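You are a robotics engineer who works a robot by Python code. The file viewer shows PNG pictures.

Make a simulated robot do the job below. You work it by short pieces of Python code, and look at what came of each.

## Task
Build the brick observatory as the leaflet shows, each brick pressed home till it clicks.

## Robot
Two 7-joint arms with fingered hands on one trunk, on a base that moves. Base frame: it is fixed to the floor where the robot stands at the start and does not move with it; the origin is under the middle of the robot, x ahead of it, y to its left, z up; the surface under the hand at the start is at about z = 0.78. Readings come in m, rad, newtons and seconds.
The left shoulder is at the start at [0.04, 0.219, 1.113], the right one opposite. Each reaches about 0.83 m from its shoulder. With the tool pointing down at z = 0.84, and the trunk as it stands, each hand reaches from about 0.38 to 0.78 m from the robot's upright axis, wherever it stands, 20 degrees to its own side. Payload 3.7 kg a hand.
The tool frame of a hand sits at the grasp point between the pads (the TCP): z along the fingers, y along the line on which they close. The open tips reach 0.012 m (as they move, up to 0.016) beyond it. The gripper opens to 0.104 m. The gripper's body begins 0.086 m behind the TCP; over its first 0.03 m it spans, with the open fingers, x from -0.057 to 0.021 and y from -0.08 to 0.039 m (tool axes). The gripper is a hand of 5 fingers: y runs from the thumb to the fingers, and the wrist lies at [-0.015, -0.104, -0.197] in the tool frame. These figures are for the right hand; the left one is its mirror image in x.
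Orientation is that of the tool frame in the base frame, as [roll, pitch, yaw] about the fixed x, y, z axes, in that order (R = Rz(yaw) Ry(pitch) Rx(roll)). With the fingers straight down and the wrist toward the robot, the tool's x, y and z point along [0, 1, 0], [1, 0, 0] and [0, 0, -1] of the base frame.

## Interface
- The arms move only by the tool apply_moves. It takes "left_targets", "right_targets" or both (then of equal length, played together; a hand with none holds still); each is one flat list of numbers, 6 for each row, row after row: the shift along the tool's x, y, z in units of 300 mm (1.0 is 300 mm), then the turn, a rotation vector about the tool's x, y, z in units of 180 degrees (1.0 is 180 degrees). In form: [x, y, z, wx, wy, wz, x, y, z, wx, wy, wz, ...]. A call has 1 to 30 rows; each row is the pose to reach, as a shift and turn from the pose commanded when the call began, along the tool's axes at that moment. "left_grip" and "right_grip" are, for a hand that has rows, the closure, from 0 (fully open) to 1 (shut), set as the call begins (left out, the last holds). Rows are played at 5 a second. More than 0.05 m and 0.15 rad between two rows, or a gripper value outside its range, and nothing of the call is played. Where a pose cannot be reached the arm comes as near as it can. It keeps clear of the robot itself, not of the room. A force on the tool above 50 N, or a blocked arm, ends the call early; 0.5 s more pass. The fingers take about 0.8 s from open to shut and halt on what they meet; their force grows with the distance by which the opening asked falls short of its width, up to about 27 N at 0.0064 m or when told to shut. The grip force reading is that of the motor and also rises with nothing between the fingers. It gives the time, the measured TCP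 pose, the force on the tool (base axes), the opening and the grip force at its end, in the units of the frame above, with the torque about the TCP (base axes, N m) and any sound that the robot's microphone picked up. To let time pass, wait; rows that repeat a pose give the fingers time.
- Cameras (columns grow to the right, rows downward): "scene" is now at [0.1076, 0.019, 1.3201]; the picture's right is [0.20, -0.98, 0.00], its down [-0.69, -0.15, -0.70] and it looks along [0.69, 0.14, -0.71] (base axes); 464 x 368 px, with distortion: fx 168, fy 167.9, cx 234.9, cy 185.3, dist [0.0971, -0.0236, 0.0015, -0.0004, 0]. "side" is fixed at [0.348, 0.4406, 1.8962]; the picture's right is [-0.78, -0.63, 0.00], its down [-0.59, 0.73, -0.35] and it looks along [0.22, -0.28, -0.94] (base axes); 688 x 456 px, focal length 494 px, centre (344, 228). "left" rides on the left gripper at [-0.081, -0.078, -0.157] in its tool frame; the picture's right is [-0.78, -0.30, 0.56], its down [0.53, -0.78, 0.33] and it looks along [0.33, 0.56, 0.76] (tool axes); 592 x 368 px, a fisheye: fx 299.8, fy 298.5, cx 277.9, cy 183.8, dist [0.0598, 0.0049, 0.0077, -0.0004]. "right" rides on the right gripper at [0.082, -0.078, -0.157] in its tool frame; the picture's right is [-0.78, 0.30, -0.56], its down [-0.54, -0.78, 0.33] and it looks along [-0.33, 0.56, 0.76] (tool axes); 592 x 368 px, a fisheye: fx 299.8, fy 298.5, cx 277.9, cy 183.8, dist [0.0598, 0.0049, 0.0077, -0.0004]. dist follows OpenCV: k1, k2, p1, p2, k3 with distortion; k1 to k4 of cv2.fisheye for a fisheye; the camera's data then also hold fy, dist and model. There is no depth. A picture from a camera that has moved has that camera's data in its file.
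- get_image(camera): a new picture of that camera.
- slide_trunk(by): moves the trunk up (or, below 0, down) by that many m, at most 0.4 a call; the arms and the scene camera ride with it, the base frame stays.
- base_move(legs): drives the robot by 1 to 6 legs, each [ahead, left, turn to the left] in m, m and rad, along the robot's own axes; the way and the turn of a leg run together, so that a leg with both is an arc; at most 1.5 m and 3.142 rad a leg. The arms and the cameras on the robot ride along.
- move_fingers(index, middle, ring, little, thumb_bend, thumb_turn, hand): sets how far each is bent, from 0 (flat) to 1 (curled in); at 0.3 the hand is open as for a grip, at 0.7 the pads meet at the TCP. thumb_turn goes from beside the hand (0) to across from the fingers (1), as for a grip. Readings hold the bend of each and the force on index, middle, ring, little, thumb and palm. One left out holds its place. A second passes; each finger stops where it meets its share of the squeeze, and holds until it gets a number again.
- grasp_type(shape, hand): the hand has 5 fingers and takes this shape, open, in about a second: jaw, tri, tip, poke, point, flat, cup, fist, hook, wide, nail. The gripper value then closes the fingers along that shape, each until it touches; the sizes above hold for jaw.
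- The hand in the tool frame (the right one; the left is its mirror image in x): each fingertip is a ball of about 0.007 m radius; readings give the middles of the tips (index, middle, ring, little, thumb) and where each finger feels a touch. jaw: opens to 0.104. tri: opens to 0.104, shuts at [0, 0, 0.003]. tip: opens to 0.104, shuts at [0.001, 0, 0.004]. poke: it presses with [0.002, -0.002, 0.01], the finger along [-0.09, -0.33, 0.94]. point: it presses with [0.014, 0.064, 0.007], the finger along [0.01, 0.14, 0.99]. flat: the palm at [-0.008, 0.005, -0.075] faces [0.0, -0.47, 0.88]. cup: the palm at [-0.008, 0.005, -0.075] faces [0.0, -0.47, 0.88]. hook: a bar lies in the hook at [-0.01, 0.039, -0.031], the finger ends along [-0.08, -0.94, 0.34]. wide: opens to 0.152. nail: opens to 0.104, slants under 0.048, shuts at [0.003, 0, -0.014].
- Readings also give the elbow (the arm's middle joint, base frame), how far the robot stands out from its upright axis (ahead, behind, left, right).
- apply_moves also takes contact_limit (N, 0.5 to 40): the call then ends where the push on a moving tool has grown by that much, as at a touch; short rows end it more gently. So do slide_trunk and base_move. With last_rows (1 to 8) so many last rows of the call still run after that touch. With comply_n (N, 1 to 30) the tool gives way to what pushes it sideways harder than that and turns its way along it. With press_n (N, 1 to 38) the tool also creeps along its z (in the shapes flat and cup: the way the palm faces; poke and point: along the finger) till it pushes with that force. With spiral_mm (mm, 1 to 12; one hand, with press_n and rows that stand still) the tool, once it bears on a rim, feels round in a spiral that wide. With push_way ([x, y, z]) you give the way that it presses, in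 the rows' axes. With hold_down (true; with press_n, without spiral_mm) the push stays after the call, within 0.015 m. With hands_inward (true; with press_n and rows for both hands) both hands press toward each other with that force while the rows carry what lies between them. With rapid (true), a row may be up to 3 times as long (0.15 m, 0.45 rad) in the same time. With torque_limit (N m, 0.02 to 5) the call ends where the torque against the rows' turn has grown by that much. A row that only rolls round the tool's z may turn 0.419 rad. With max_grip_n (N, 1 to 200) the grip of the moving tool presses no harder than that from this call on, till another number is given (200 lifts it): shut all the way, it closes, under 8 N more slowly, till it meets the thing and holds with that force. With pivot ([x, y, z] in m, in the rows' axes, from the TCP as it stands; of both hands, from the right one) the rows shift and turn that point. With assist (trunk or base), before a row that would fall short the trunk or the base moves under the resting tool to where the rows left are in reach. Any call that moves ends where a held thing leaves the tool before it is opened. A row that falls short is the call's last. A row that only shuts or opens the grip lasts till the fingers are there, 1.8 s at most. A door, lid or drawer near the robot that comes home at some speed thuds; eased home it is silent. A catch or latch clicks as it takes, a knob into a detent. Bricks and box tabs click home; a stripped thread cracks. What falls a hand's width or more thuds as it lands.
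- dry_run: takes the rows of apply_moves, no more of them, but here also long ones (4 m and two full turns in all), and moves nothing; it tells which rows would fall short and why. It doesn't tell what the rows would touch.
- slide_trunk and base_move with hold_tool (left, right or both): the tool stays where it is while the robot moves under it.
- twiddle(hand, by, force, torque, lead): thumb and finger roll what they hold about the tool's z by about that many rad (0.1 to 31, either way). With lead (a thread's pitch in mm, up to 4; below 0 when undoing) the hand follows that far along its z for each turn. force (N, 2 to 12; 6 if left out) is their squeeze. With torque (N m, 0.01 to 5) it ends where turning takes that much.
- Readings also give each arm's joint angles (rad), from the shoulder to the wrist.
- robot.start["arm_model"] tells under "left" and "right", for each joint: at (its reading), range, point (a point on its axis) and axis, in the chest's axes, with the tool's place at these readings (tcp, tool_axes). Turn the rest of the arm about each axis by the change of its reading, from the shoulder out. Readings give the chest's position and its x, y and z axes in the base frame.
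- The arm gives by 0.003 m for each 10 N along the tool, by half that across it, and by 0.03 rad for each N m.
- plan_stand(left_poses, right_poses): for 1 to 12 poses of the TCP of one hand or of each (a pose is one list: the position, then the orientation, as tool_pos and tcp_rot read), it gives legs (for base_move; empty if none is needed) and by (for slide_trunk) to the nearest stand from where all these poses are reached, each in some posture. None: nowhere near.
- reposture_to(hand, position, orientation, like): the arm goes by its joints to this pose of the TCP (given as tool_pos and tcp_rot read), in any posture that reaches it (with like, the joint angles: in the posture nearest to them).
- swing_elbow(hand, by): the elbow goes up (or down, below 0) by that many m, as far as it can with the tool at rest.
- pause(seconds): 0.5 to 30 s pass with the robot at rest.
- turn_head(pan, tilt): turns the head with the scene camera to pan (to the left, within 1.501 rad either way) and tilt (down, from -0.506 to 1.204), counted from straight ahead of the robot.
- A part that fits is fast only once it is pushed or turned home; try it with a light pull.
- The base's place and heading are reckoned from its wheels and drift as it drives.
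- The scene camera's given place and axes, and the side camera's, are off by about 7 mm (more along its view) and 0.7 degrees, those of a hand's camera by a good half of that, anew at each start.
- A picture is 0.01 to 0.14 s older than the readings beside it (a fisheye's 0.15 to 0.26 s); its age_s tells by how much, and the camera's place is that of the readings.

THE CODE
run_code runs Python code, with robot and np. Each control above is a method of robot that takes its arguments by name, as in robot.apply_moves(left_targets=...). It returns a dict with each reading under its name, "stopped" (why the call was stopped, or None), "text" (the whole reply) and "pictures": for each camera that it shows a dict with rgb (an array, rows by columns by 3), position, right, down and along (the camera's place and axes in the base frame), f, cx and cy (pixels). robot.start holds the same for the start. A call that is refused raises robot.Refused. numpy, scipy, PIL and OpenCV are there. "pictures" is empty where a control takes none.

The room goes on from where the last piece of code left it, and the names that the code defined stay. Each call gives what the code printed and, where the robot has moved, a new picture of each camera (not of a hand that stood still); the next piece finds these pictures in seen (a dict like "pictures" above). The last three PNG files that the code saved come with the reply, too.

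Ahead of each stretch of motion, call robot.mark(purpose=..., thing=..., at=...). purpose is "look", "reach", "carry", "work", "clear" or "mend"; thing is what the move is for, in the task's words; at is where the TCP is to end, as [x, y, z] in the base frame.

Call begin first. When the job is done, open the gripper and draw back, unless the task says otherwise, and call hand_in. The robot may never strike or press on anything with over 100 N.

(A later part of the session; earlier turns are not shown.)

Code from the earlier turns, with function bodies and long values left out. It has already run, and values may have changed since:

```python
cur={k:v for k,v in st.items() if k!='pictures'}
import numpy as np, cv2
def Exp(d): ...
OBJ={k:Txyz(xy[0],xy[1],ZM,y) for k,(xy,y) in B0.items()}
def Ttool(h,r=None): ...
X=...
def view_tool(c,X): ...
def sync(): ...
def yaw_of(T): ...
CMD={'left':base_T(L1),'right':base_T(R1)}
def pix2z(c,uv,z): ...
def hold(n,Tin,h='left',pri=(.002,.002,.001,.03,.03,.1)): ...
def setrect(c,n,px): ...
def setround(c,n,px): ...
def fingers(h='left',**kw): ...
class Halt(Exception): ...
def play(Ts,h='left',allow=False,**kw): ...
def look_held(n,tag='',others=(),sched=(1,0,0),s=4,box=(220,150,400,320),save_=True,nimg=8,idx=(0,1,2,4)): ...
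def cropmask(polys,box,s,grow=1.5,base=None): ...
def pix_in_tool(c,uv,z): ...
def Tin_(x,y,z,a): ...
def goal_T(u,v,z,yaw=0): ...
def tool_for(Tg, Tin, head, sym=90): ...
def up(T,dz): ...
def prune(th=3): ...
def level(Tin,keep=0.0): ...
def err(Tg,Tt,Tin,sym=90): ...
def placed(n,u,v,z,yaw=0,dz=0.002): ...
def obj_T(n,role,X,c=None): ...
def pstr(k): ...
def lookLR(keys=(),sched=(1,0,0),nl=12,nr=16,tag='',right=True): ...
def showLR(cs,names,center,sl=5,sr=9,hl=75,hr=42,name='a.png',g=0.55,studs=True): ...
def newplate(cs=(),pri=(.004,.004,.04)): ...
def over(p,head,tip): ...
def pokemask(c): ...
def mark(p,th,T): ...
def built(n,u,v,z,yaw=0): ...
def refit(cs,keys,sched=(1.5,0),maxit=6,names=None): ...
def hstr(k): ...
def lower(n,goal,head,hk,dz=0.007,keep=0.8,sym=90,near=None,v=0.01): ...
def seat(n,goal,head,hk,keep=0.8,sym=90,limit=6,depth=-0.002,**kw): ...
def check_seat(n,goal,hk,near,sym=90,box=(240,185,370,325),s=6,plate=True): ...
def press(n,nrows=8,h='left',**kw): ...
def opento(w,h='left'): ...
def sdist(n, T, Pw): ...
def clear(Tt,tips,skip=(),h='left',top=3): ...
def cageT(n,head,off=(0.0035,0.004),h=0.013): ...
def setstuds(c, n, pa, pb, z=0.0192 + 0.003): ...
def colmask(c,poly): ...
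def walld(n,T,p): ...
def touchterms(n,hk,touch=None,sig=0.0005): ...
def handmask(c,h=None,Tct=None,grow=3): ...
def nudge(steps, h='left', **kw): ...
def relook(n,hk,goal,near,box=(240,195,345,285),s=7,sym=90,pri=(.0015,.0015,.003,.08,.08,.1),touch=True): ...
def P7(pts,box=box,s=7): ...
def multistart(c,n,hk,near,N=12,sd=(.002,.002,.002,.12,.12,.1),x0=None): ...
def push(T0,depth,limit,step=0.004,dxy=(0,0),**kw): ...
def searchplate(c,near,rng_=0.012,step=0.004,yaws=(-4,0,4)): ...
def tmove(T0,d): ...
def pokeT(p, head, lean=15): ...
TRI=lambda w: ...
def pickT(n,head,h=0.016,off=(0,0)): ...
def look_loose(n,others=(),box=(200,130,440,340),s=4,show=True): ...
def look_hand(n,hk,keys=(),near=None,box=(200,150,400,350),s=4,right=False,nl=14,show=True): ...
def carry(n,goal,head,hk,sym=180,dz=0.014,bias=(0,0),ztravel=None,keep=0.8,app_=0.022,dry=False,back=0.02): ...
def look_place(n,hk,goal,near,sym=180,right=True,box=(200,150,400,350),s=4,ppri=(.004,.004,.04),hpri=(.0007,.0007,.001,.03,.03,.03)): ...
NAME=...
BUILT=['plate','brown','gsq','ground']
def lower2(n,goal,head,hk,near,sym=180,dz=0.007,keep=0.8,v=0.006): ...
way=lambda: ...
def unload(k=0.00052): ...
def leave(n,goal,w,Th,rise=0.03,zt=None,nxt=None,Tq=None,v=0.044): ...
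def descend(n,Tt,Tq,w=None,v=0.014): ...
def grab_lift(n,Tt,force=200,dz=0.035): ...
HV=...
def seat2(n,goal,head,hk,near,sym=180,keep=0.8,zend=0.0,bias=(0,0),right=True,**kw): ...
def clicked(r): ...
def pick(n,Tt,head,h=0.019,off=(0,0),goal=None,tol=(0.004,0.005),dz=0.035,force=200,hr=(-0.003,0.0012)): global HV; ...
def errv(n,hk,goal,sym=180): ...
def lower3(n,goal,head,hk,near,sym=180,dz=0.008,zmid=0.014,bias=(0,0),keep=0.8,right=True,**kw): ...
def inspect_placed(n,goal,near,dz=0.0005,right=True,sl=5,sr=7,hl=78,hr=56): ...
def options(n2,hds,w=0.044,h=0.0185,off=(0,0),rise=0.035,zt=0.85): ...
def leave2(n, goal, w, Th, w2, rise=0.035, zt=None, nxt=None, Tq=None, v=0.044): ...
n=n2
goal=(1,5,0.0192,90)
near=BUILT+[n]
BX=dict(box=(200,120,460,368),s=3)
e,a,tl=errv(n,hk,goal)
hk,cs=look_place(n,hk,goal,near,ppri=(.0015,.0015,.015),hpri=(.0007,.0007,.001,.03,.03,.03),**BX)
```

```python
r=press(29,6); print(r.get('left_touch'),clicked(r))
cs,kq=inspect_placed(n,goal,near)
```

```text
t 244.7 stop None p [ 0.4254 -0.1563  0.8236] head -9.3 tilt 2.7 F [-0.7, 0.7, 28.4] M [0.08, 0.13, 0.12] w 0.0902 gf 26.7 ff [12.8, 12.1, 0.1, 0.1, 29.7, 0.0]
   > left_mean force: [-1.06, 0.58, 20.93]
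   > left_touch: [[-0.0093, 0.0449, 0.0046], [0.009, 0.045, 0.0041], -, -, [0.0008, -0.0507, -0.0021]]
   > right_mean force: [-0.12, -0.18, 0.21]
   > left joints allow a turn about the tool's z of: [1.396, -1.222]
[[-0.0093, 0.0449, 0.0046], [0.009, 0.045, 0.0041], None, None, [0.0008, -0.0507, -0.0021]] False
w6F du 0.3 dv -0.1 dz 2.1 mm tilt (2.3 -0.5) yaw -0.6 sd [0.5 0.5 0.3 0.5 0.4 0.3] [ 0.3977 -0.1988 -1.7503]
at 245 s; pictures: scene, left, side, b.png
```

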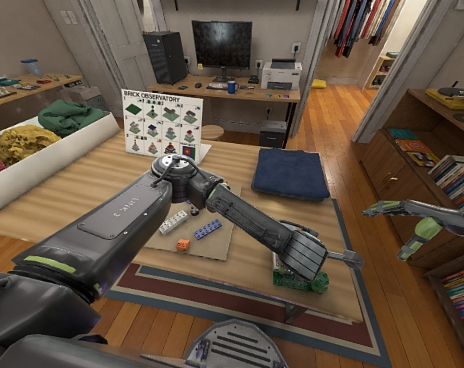

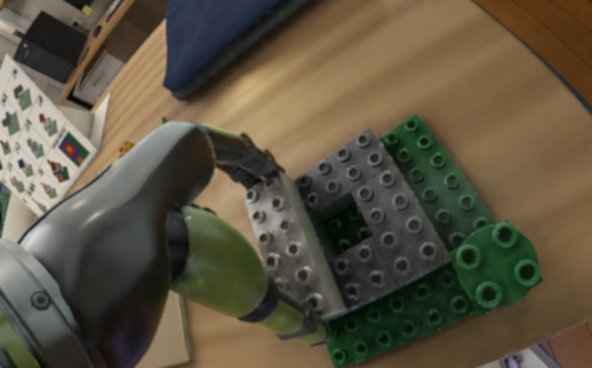

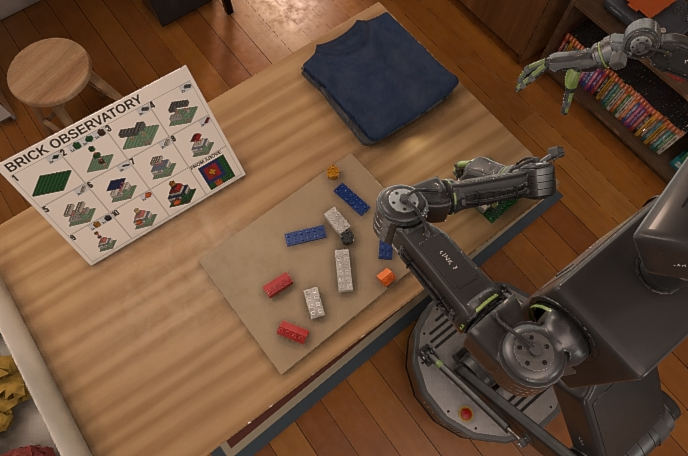

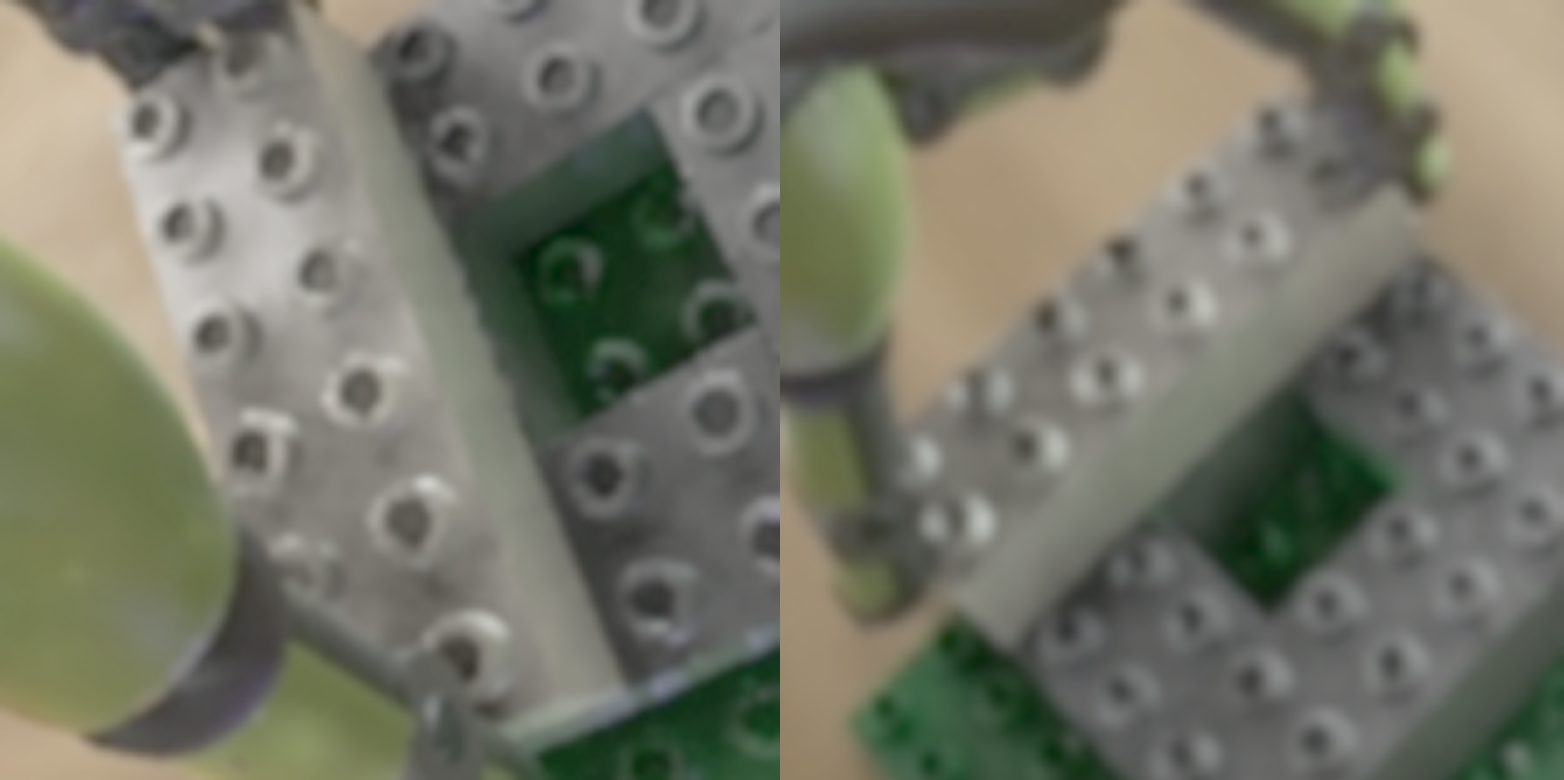

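```python
r=press(38,6); print(r.get('left_touch'),clicked(r))
cs,kq=inspect_placed(n,goal,near)
```

```text
t 246.1 stop None p [ 0.4253 -0.1569  0.8182] head -9.4 tilt 2.8 F [-0.7, 1.5, 35.5] M [0.11, 0.3, 0.13] w 0.0896 gf 27.0 ff [13.3, 12.1, 0.0, 0.0, 31.7, 0.0]
   > left_mean force: [-1.09, 1.44, 32.81]
   > left_touch: [[-0.0095, 0.0436, 0.0044], [0.0091, 0.0448, 0.0036], -, -, [0.0019, -0.0509, -0.0043]]
   > right_mean force: [0.18, -0.1, 0.13]
   > left joints allow a turn about the tool's z of: [1.396, -1.222]
   > heard: click
[[-0.0095, 0.0436, 0.0044], [0.0091, 0.0448, 0.0036], None, None, [0.0019, -0.0509, -0.0043]] True
w6F du 0.5 dv 0.1 dz -0.4 mm tilt (-0.8 -0.5) yaw -0.4 sd [0.5 0.5 0.3 0.4 0.3 0.2] [ 0.3976 -0.1992 -1.7502]
at 246 s; pictures: scene, left, side, b.png
```

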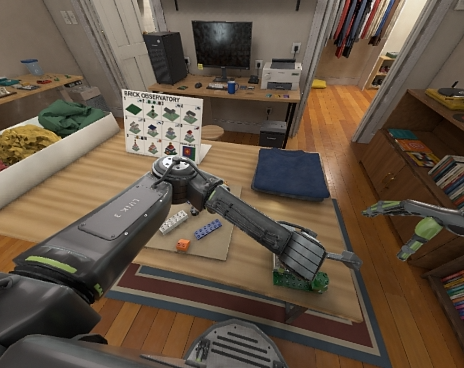

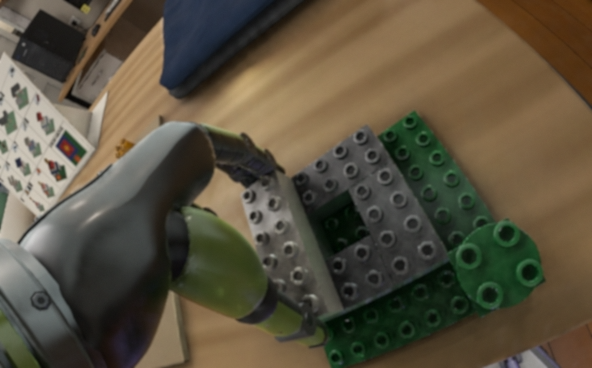

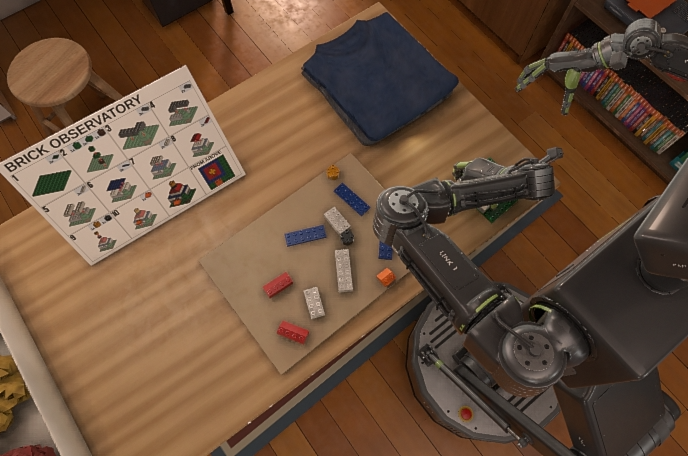

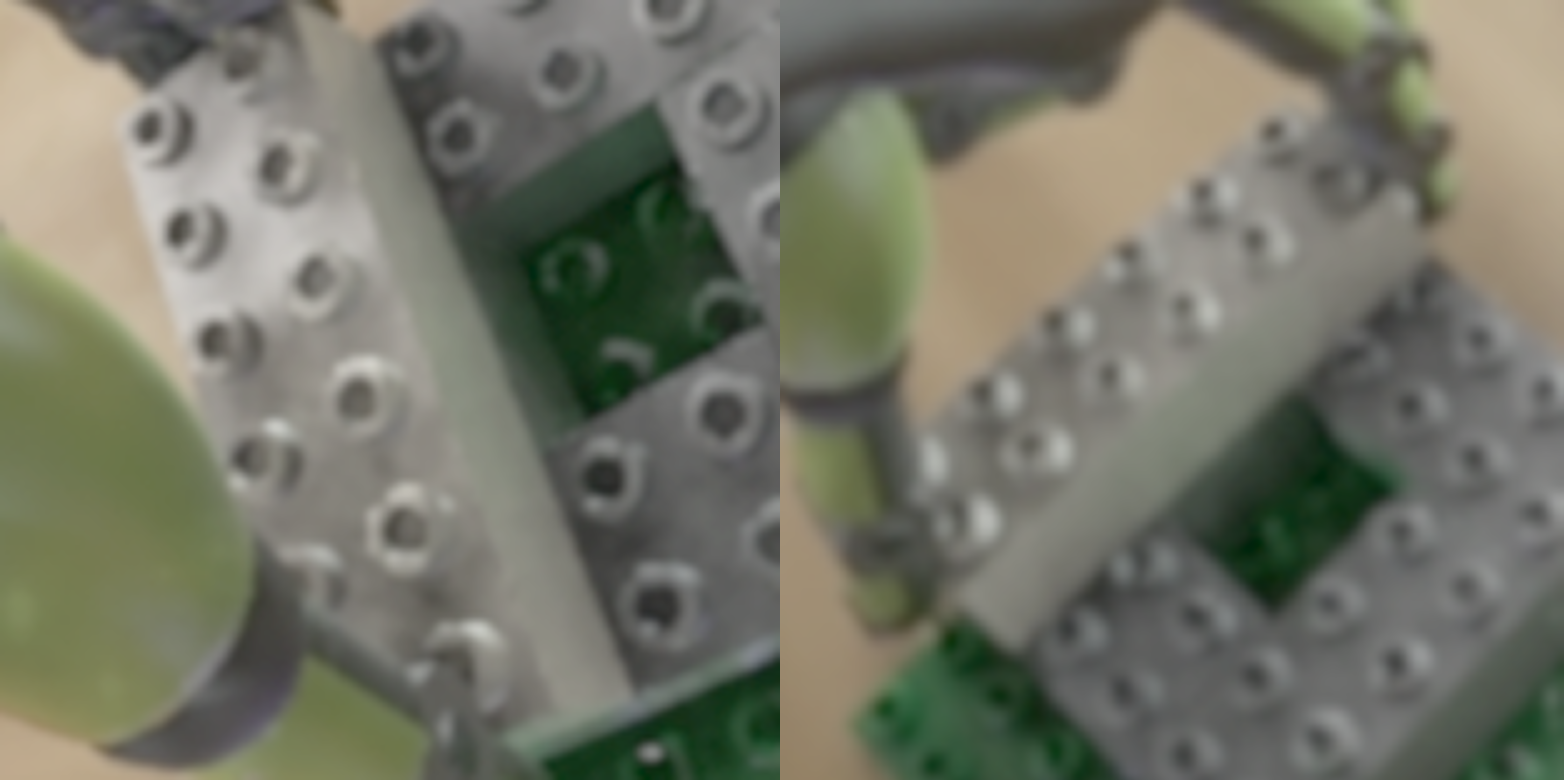

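```python
r=unload()
built(n,*goal); sync()
n2='w6N'; hd=yaw_of(OBJ[n2]); options(n2,(hd,),w=0.104,h=0.0175)
TW=np.array([[-0.0093,0.0593,0.0032],[0.0091,0.059,0.0043],[0.025,-0.007,-0.055],[0.0366,-0.0083,-0.062],[0,-0.0603,0.0022]])
print(clear(pickT(n2,hd,h=0.0175),TW,skip=(n2,)),OBJ['black'][:2,3])
for h in (0.0175,0.012):
    Tp=tool_for(goal_T(5,5,0.0192,90),Tin_(0,-0.0017,h,90),-10,180); print(clear(Tp,TW,top=4))
```

```text
t 247.0 stop None p [ 0.4249 -0.1543  0.821 ] head -9.8 tilt 3.3 F [0.1, -0.2, 0.3] M [0.01, 0.06, 0.0] w 0.0906 gf 27.1 ff [15.2, 12.0, 0.0, 0.0, 27.0, 0.1]
   > left_touch: [[-0.0084, 0.0455, 0.0025], [0.0077, 0.0464, 0.0041], -, -, [0.0, -0.0504, -0.0021]]
   > left joints allow a turn about the tool's z of: [4.538, -1.222]
w6N -46 15 [(-1.7, 'black', [-8, 59, 4]), (22.8, 'w4F', [-8, 59, 4])] every row is in reach
[(-2.3, 'black', [-9, 59, 3]), (22.7, 'w4F', [-9, 59, 3]), (30.5, 'blue1', [9, 59, 4])] [0.5934 0.1273]
[(7.9, 'gsq', [0, -59, -4]), (8.0, 'ground', [0, -56, -20]), (9.8, 'greyR', [0, -60, 2]), (11.0, 'greyFL', [9, 59, 4])]
[(6.6, 'greyR', [0, -60, 2]), (7.6, 'gsq', [0, -59, -7]), (7.7, 'greyFL', [9, 59, 4]), (7.9, 'ground', [0, -54, -28])]
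at 247 s; pictures: scene, left, side
```

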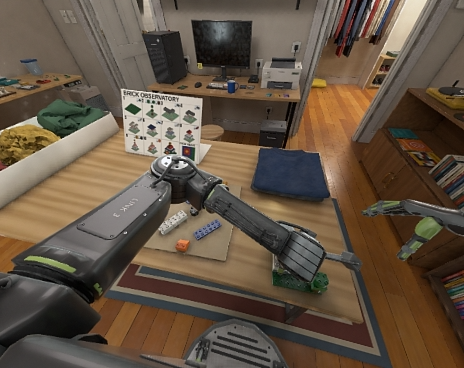

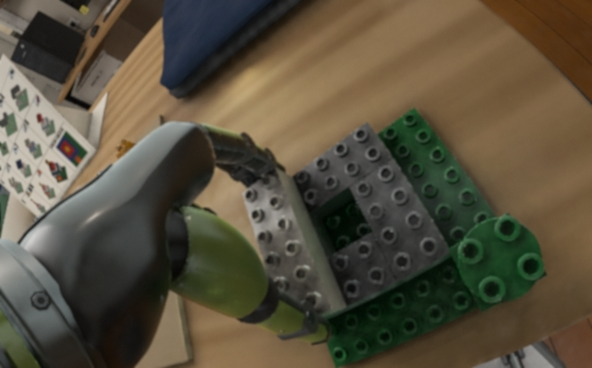

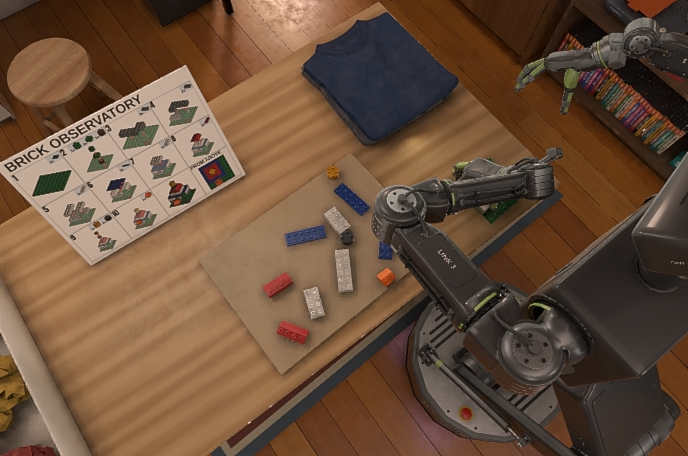

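```python
off=(-0.002,0.004); Tq=pickT(n2,hd,h=0.0175,off=off); print(clear(Tq,TW))
r=leave(n,goal,0.104,up(Tq,0.030),rise=0.034,zt=0.858,nxt=n2,Tq=Tq)
n=n2; c,Tt=look_loose(n,['black','w4F'],box=(180,90,460,368),s=3)
print(clear(pickT(n,yaw_of(OBJ[n]),h=0.0175,off=off),TW))
```

```text
[(-1.5, 'w6N', [9, 58, -2]), (2.1, 'black', [-9, 59, 3]), (26.1, 'w4F', [-9, 59, 3])]
13 every row is in reach
t 251.9 stop None p [0.5495 0.1964 0.834 ] head -45.7 tilt 0.2 F [0.1, 0.2, -0.4] M [0.03, 0.02, 0.01] w 0.0987 gf 0.1 ff [0.1, 0.0, 0.0, 0.1, 0.0, 0.0]
   > left joints allow a turn about the tool's z of: [3.316, -2.443]
w6N in tool [-0.0019  0.002   0.0453] pos [0.5493 0.1948] yaw -45.6 chi {'red1': 0.7, 'w4N': 0.8, 'w6N': 0.1, 'blue1': 0.6, 'blue2': 0.8, 'blue3': 1.1, 'w4F': 0.4, 'black': 0.3, 'yellow': 0.6, 'orange': 1.2}
[(-1.5, 'w6N', [9, 58, -2]), (1.9, 'black', [-9, 59, 3]), (26.0, 'w4F', [-9, 59, 3])]
at 252 s; pictures: scene, left, side, a.png
```

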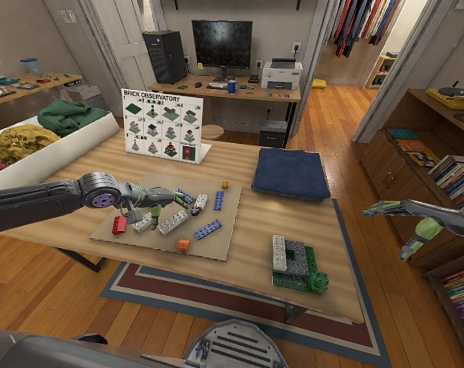

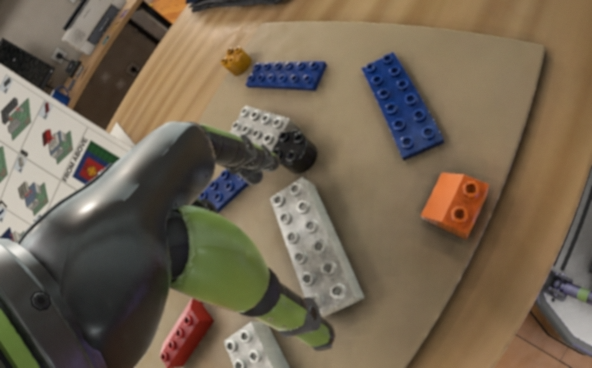

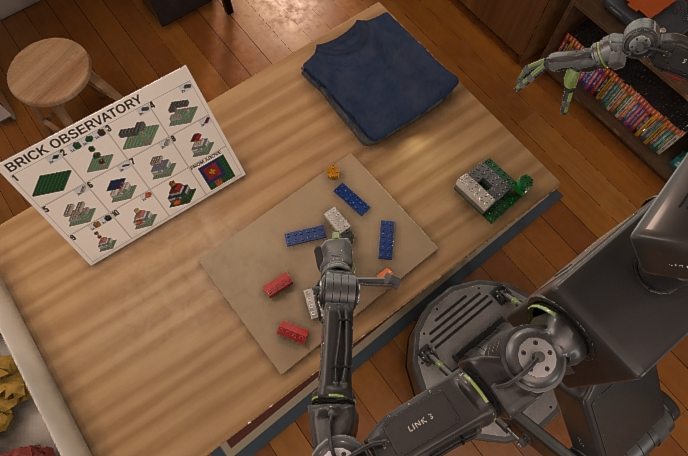

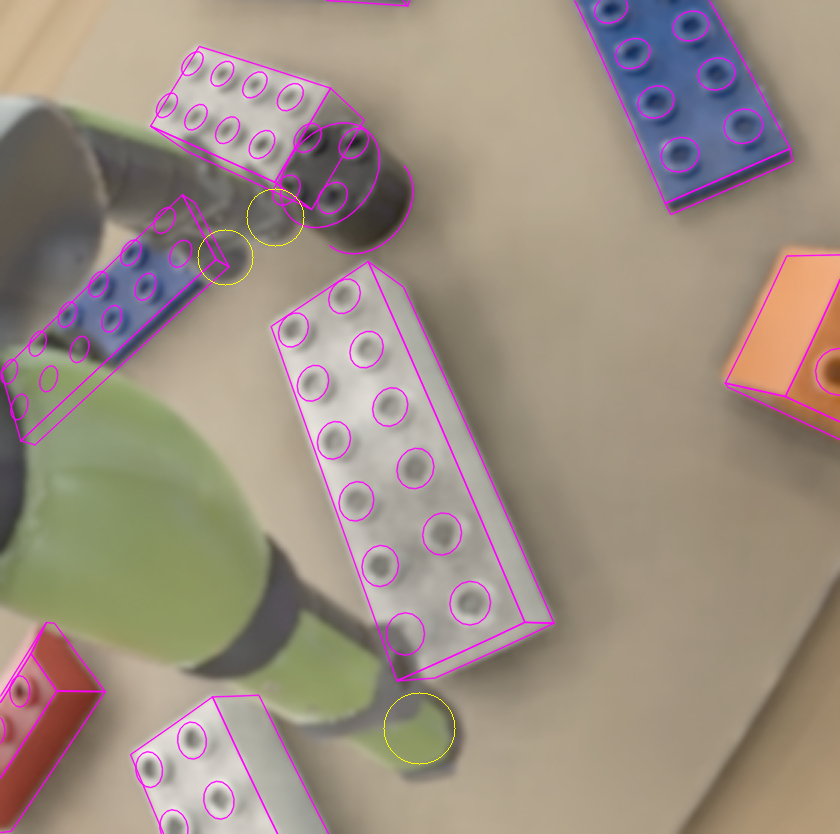

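```python
tp=np.array(cur['left_fingertips']); print((tp*1e3).round(1).tolist())
oy=min(tp[0,1],tp[1,1])-0.048-0.0078; print(oy)
goal=(5,5,0.0192,90)
hk=pick(n,Tt,yaw_of(OBJ[n]),h=0.0175,goal=goal,off=(-0.002,oy),tol=(0.003,0.0035))
```

```text
[[-8.7, 59.2, 2.8], [8.0, 59.2, 3.9], [24.7, -7.6, -55.2], [36.3, -8.3, -62.6], [0.2, -59.5, 0.6]]
0.003400000000000002
t 253.0 stop None p [0.5477 0.1989 0.8066] head -45.6 tilt 0.3 F [-0.1, 0.5, -0.3] M [-0.02, 0.0, -0.02] w 0.0987 gf 0.0 ff [0.1, 0.0, 0.1, 0.1, 0.0, 0.0]
   > left joints allow a turn about the tool's z of: [3.316, -2.443]
w6N in tool [-0.0017  0.0034  0.0185] pos [0.5482 0.1962] yaw -45.9 chi {'red1': 1.2, 'w4N': 0.5, 'w6N': 0.6, 'blue2': 0.8, 'blue3': 1.1, 'w4F': 0.6, 'black': 0.4, 'yellow': 0.6, 'orange': 1.4}
t 253.9 stop None p [0.5478 0.1987 0.8071] head -45.6 tilt 0.1 F [-0.4, 0.3, -0.5] M [0.05, 0.04, 0.03] w 0.0939 gf 27.3 ff [8.3, 4.6, 0.0, 0.0, 12.8, 0.1]
   > left_mean force: [0.07, 0.02, 0.21]
   > left_touch: [[-0.0083, 0.0473, 0.0009], [0.0099, 0.0468, 0.0041], -, -, [-0.0003, -0.0486, 0.0001]]
   > right_mean force: [0.16, -0.25, 0.3]
   > left joints allow a turn about the tool's z of: [3.316, -2.443]
[[-0.0089, 0.0507, 0.0046], [0.0095, 0.0527, 0.0049], [-0.0005, -0.055, 0.0034]] [0.35, 0.35, 0.96, 0.97, 0.22, 0.98]
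t 255.2 stop None p [0.5476 0.1979 0.841 ] head -45.6 tilt 0.2 F [0.4, 0.3, -1.2] M [0.02, 0.0, -0.02] w 0.0932 gf 27.2 ff [14.5, 11.9, 0.0, 0.0, 25.8, 0.0]
   > left_touch: [[-0.0088, 0.0469, 0.0021], [0.0082, 0.0474, 0.0038], -, -, [-0.0004, -0.0483, 0.0006]]
   > left joints allow a turn about the tool's z of: [3.316, -2.443]
in hand [-2.1 -0.2 17.1] yaw 91.4 tilt [ 1.4 -1.5] sd [0.3 0.3 0.4] chi {'red1': 1.0, 'w4N': 0.5, 'w6N': 0.0, 'blue2': 0.6, 'blue3': 1.0, 'w4F': 0.4, 'black': 0.5, 'yellow': 0.5, 'orange': 1.1}
at 255 s; pictures: scene, left, side, a.png
```

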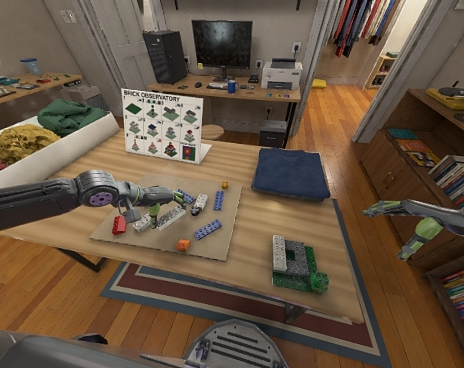

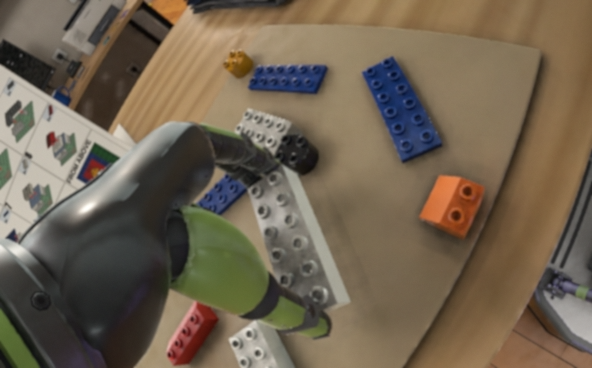

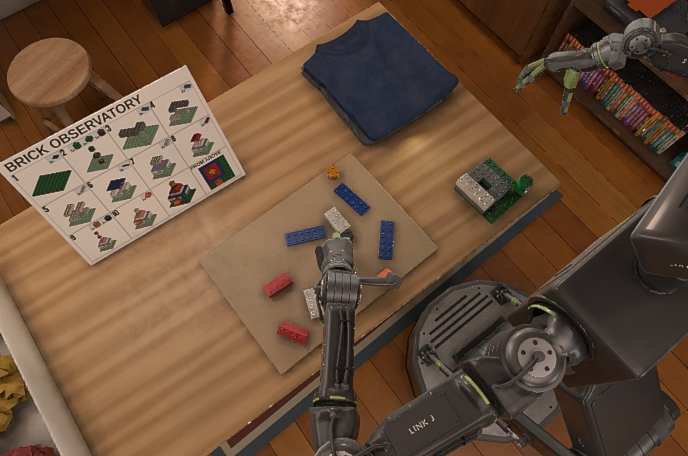

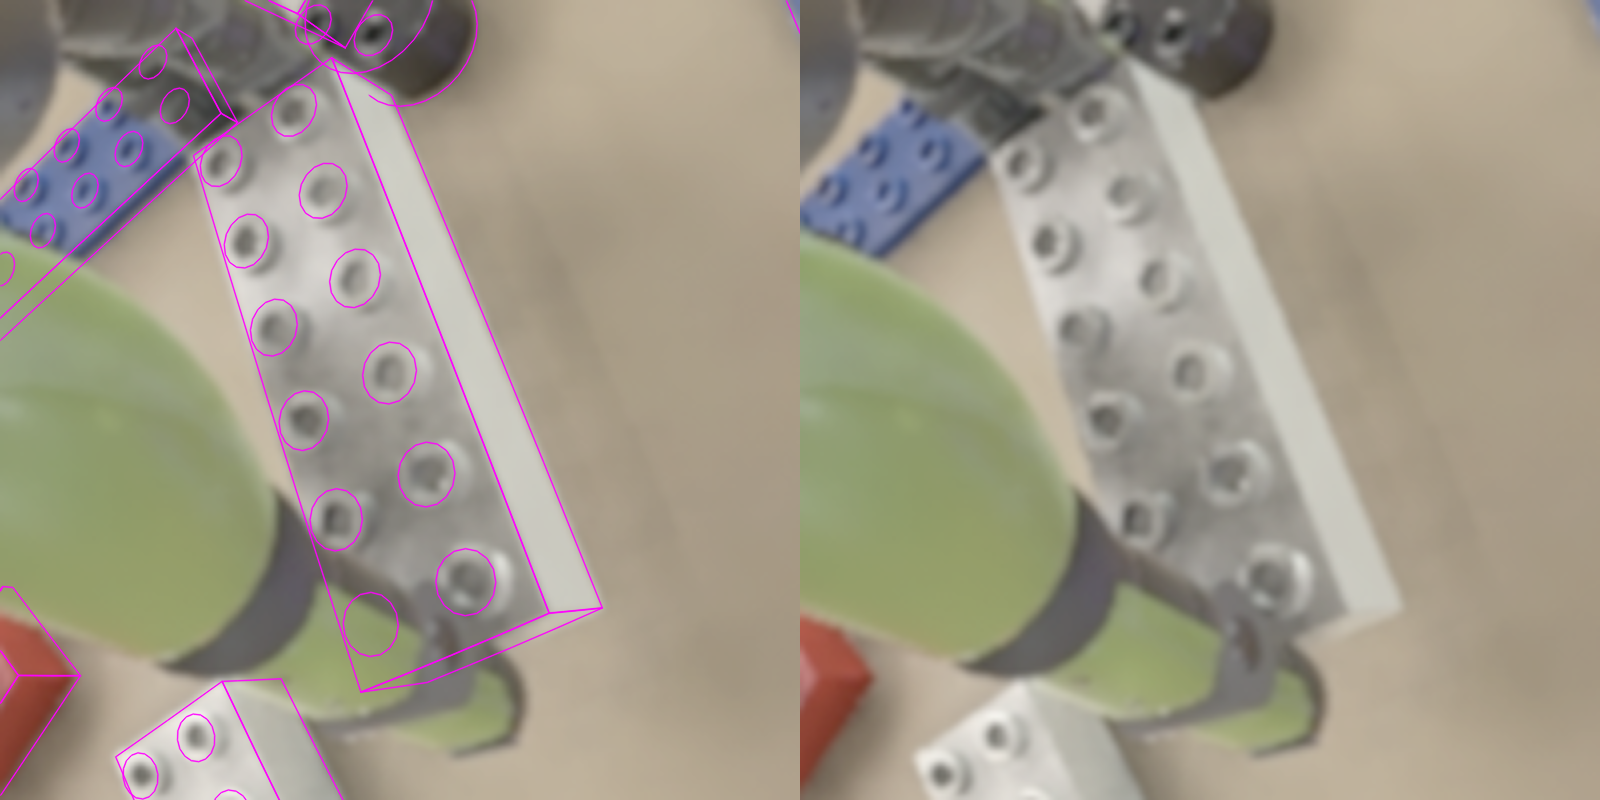

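```python
near=BUILT+[n]
r=carry(n,goal,-10,hk,bias=(-6,3),dz=0.02,keep=0.7,ztravel=0.864,back=0.016)
hk,cs=look_place(n,hk,goal,near,hpri=(.001,.001,.002,.05,.05,.03),**BX)
showLR(cs,[n,'greyR','greyFL','gsq'],goal_T(*goal)[:3,3],sl=4,sr=7,hl=98,hr=56,name='b.png',studs=False)
```

```text
14 every row is in reach
t 259.2 stop None p [ 0.4141 -0.2086  0.8437] head -9.3 tilt 1.5 F [0.8, 1.3, 0.7] M [-0.05, 0.02, 0.0] w 0.0914 gf 27.2 ff [14.4, 10.9, 0.1, 0.0, 24.9, 0.1]
   > left_touch: [[-0.0093, 0.0469, 0.0023], [0.0093, 0.0467, 0.0047], -, -, [-0.0003, -0.0483, 0.0005]]
   > left joints allow a turn about the tool's z of: [3.665, -0.873]
in hand [-2.  -0.5 17.2] yaw 91.1 tilt [ 1.7 -1.9] sd [0.2 0.2 0.4] [ 0.3981 -0.1956 -1.7467] | du 1.1 dv 3.5 dz 20.4 mm, yaw -0.3, tilt (-0.9 0.8) chi {'greyFL': 0.7, 'w6F': 0.6, 'gsq': 0.6, 'w6N': 0.4, 'brown': 0.4, 'ground': 0.3, 'greyR': 0.7, 'plate': 0.5, 'greyL': 0.9}
at 259 s; pictures: scene, left, side, a.png, b.png
```

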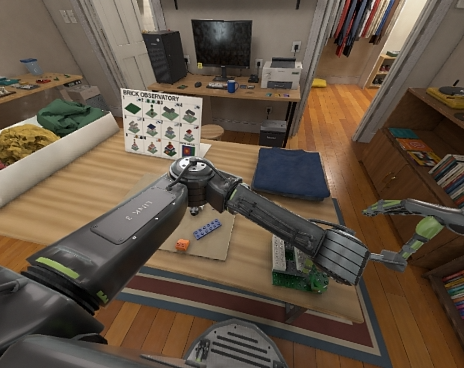

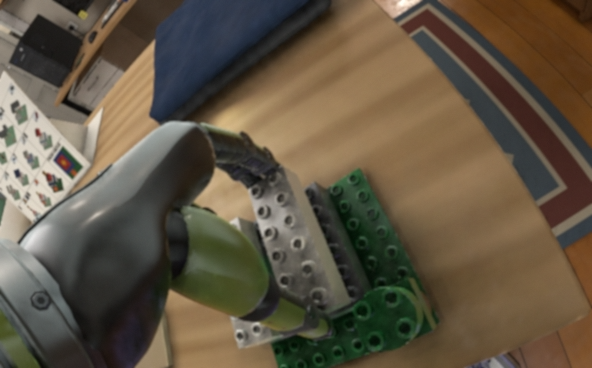

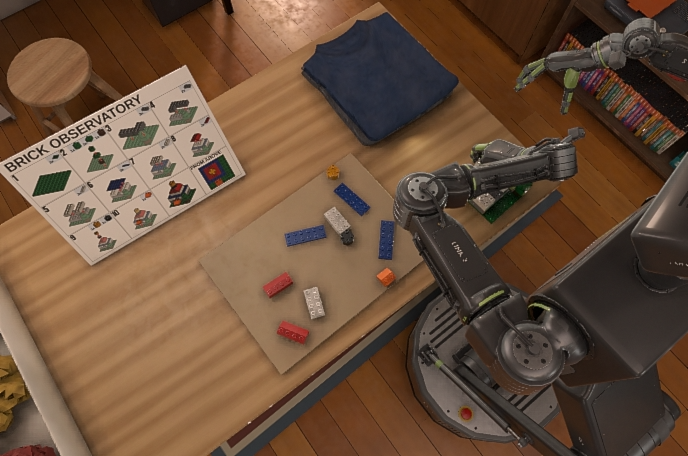

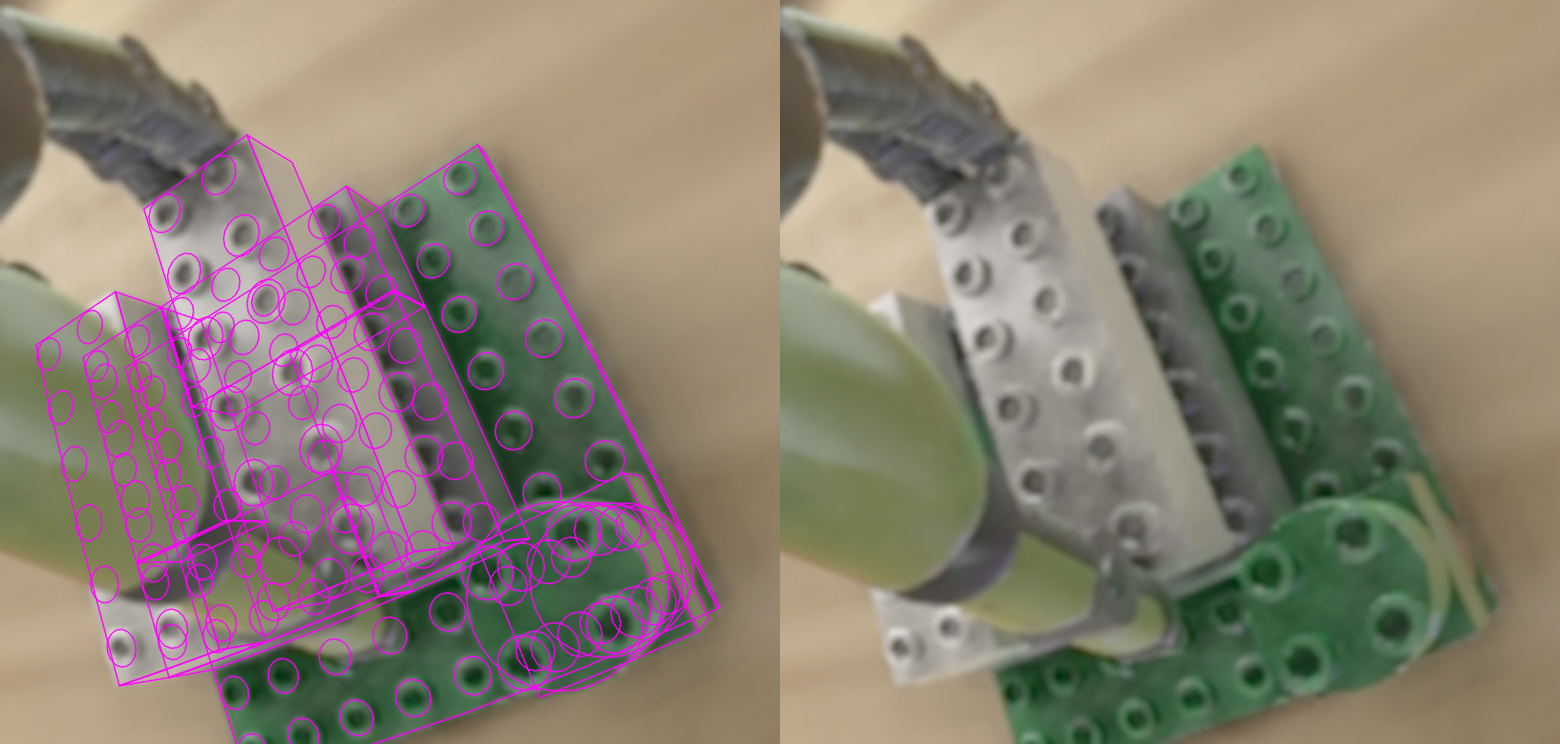

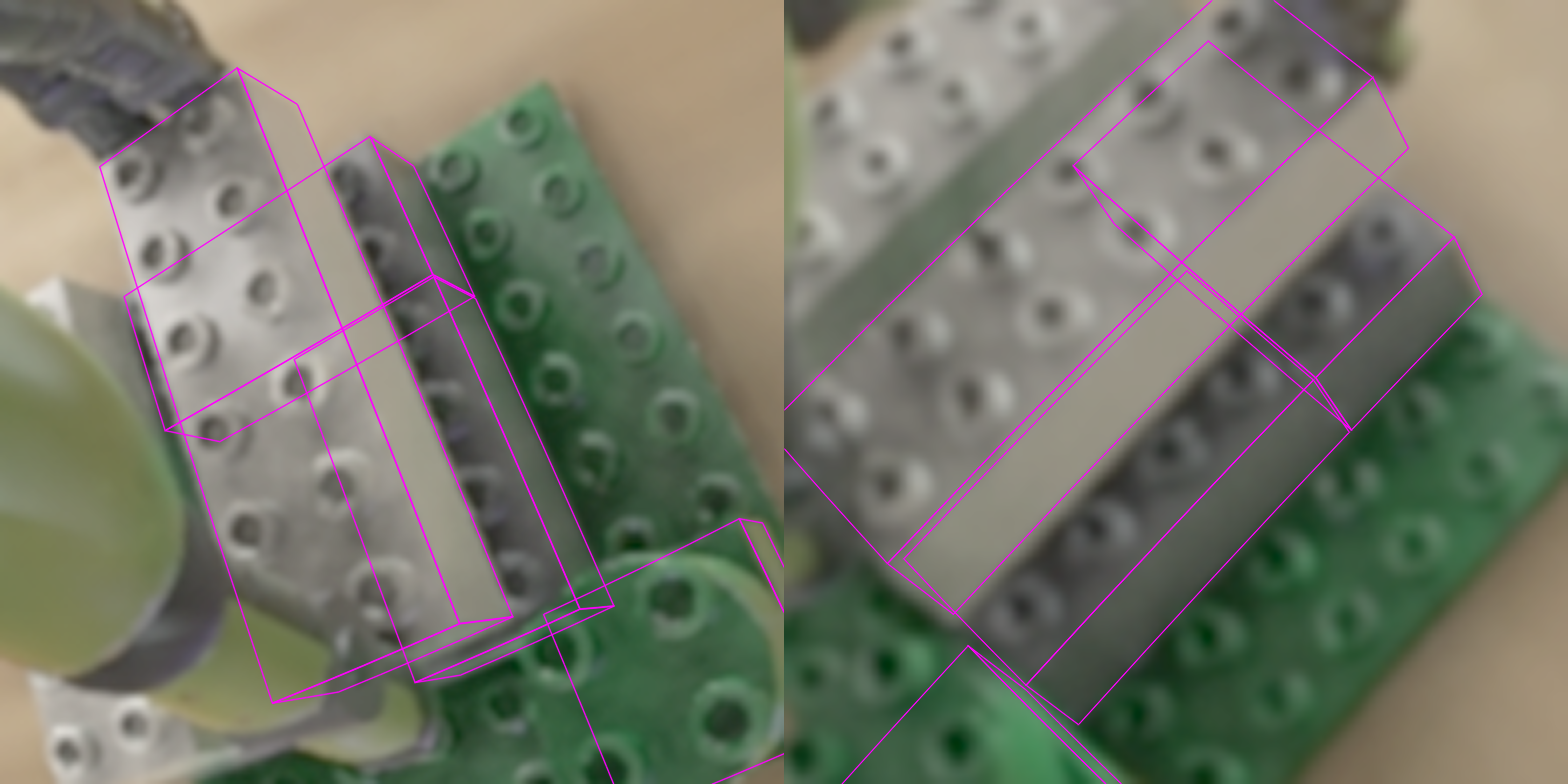

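```python
def seat2(n,goal,head,hk,near,sym=180,keep=0.8,zend=0.0,bias=(0,0),right=True,gain=1.0,**kw):
    Tg=goal_T(*goal); Tin=Exp(X[hk]); Tt=view_tool(HV[-1],X); CMD['left']=Tt
    home=tool_for(Tg,level(Tin,keep),head,sym); home[:3,3]+=OBJ['plate'][:3,:3]@np.r_[bias,0]*1e-3; z0=Tt[2,3]-home[2,3]
    home[:2,3]+=(1-gain)*((Tt@Tin)[:2,3]-Tg[:2,3])
    zs=[max(z0-0.0015,0.006),0.005,0.003,0.0015,zend]
    mark('work',NAME[n],home)
    r=play([up(home,z) for z in zs],allow=True,tag='seat')
    hk,cs=look_place(n,hk,goal,near,sym,right=right,ppri=(.0015,.0015,.015),hpri=(.0007,.0007,.001,.03,.03,.03),**kw)
    print('raw dz %.1f'%(((Ttool('left')@Exp(X[hk]))[2,3]-goal_T(*goal)[2,3])*1e3)); return hk,cs
hk,cs=lower3(n,goal,-10,hk,near,zmid=0.015,keep=0.95,bias=(-0.5,0.5),**BX)
e,a,tl=errv(n,hk,goal)
if np.abs(e[:2]).max()<3 and abs(a)<1.5 and e[2]>6:
    hk,cs=seat2(n,goal,-10,hk,near,keep=0.95,gain=0.75,zend=0.001,**BX)
```

```text
t 260.1 stop None p [ 0.4134 -0.2127  0.8327] head -8.7 tilt 2.2 F [0.0, 0.2, -0.4] M [-0.01, -0.02, 0.01] w 0.0914 gf 27.2 ff [13.9, 10.4, 0.0, 0.0, 23.5, 0.1]
   > left_touch: [[-0.0093, 0.0467, 0.0021], [0.0098, 0.0465, 0.0045], -, -, [0.0, -0.0491, 0.0005]]
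   > left joints allow a turn about the tool's z of: [3.491, -0.873]
in hand [-2.  -0.7 17.3] yaw 91.2 tilt [ 1.7 -2.2] sd [0.2 0.2 0.3] [ 0.3979 -0.196  -1.7469] | du 1.4 dv 0.8 dz 8.5 mm, yaw 0.1, tilt (-0.5 0.2) chi {'greyFL': 0.6, 'gsq': 0.6, 'w6N': 0.4, 'brown': 0.6, 'ground': 0.5, 'greyR': 1.0, 'plate': 1.1, 'greyL': 0.7}
t 261.4 stop None p [ 0.4127 -0.2128  0.8284] head -8.7 tilt 2.4 F [-0.8, 1.7, 9.4] M [-0.09, -0.29, 0.08] w 0.0917 gf 27.1 ff [13.3, 10.3, 0.0, 0.0, 25.2, 0.1]
   > left_touch: [[-0.0084, 0.0459, 0.0012], [0.0095, 0.0461, 0.0034], -, -, [0.0003, -0.0494, 0.0011]]
   > left joints allow a turn about the tool's z of: [3.491, -0.873]
in hand [-1.8 -1.  16.9] yaw 90.7 tilt [ 2.  -2.3] sd [0.2 0.2 0.3] [ 0.3979 -0.1958 -1.7454] | du -0.1 dv 0.5 dz 4.5 mm, yaw 0.6, tilt (-0.7 0.2) chi {'greyFL': 0.8, 'gsq': 0.9, 'w6N': 0.3, 'brown': 0.5, 'ground': 0.5, 'greyR': 1.0, 'plate': 1.0}
raw dz 5.3
at 261 s; pictures: scene, left, side, a.png
```

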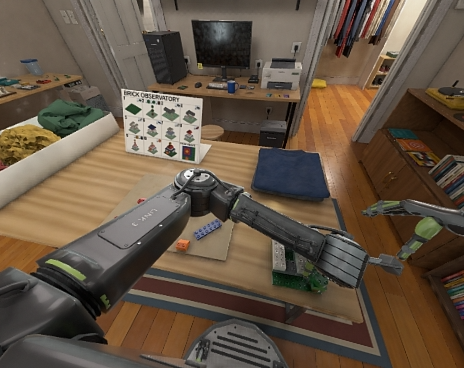

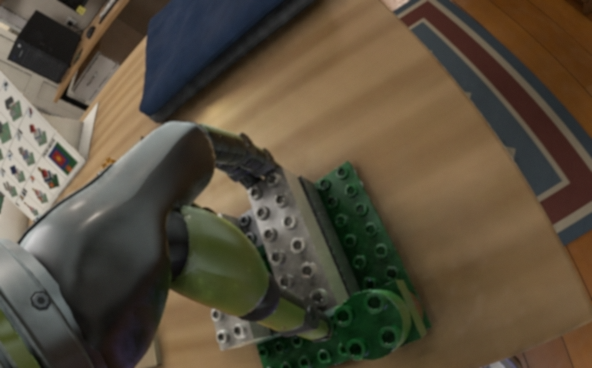

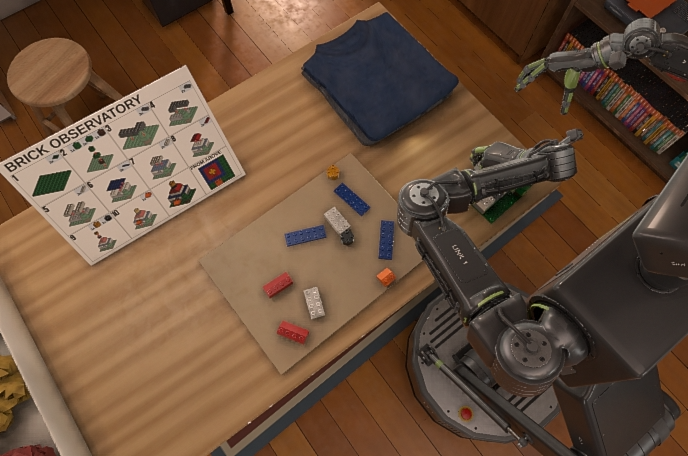

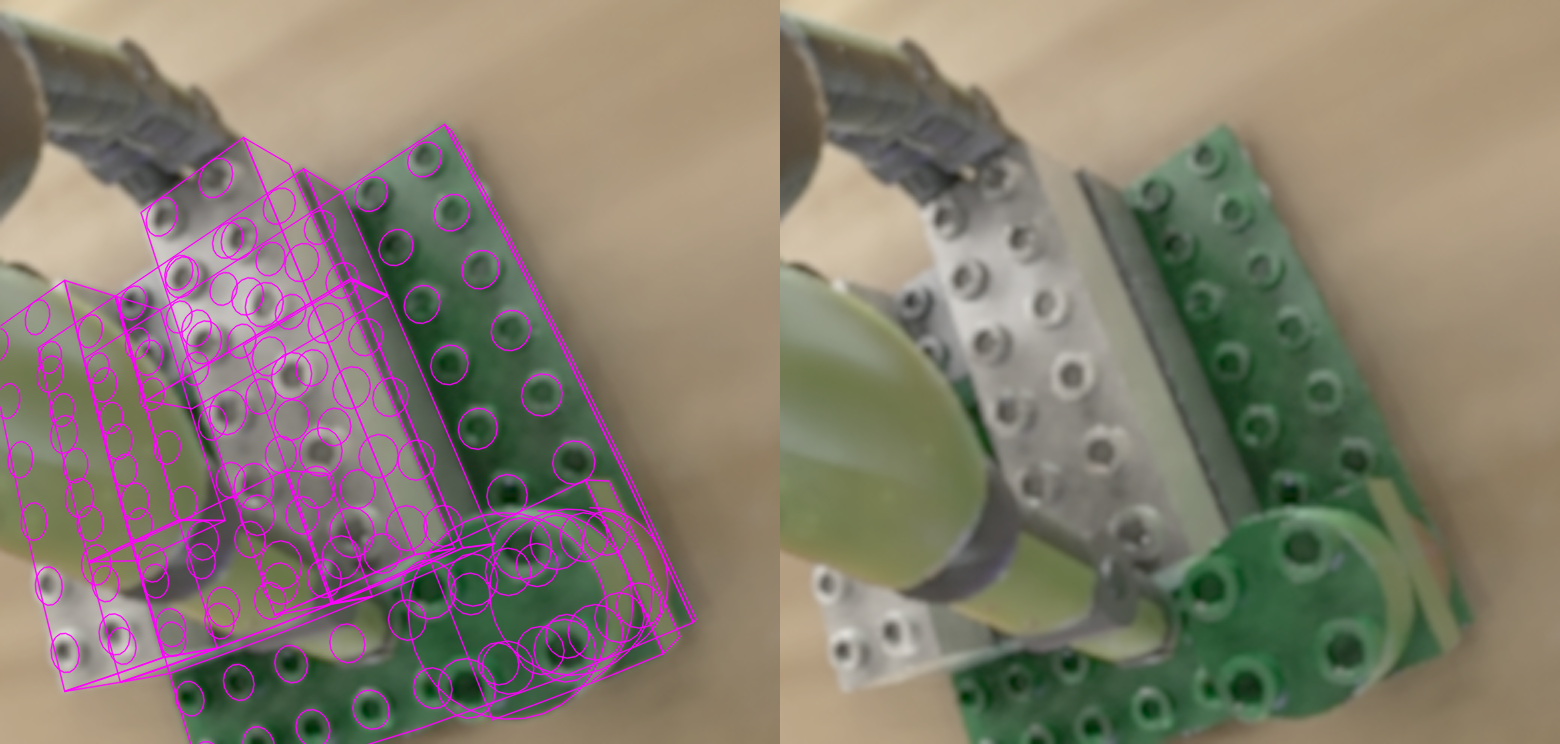

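```python
r=nudge([(0.1,0,0,-0.1),(0.4,0,0,-0.5),(0.7,0,0,-0.8),(0.7,0,0,-0.8)],press_n=3,push_way=way())
hk,cs=look_place(n,hk,goal,near,ppri=(.0015,.0015,.015),hpri=(.0007,.0007,.001,.03,.03,.03),**BX)
print('raw dz %.1f'%(((Ttool('left')@Exp(X[hk]))[2,3]-goal_T(*goal)[2,3])*1e3))
```

```text
t 262.3 stop None p [ 0.4128 -0.214   0.8284] head -9.4 tilt 2.7 F [-0.1, 1.3, 3.5] M [0.02, -0.06, 0.02] w 0.0918 gf 26.6 ff [14.3, 10.2, 0.0, 0.0, 23.9, 0.0]
   > left_touch: [[-0.0084, 0.0459, 0.0025], [0.0086, 0.0464, 0.0043], -, -, [-0.0001, -0.0487, 0.0012]]
   > left joints allow a turn about the tool's z of: [3.491, -0.873]
[[-0.0084, 0.0459, 0.0025], [0.0086, 0.0464, 0.0043], None, None, [-0.0001, -0.0487, 0.0012]]
in hand [-1.9 -1.  17.1] yaw 90.1 tilt [ 2.2 -2.2] sd [0.2 0.2 0.3] [ 0.398  -0.1964 -1.7508] | du 0.0 dv -0.3 dz 4.7 mm, yaw 0.7, tilt (-0.2 0.5) chi {'greyFL': 0.7, 'gsq': 0.8, 'w6N': 0.2, 'brown': 0.7, 'ground': 0.6, 'greyR': 1.0, 'plate': 1.0}
raw dz 5.2
at 262 s; pictures: scene, side, a.png
```

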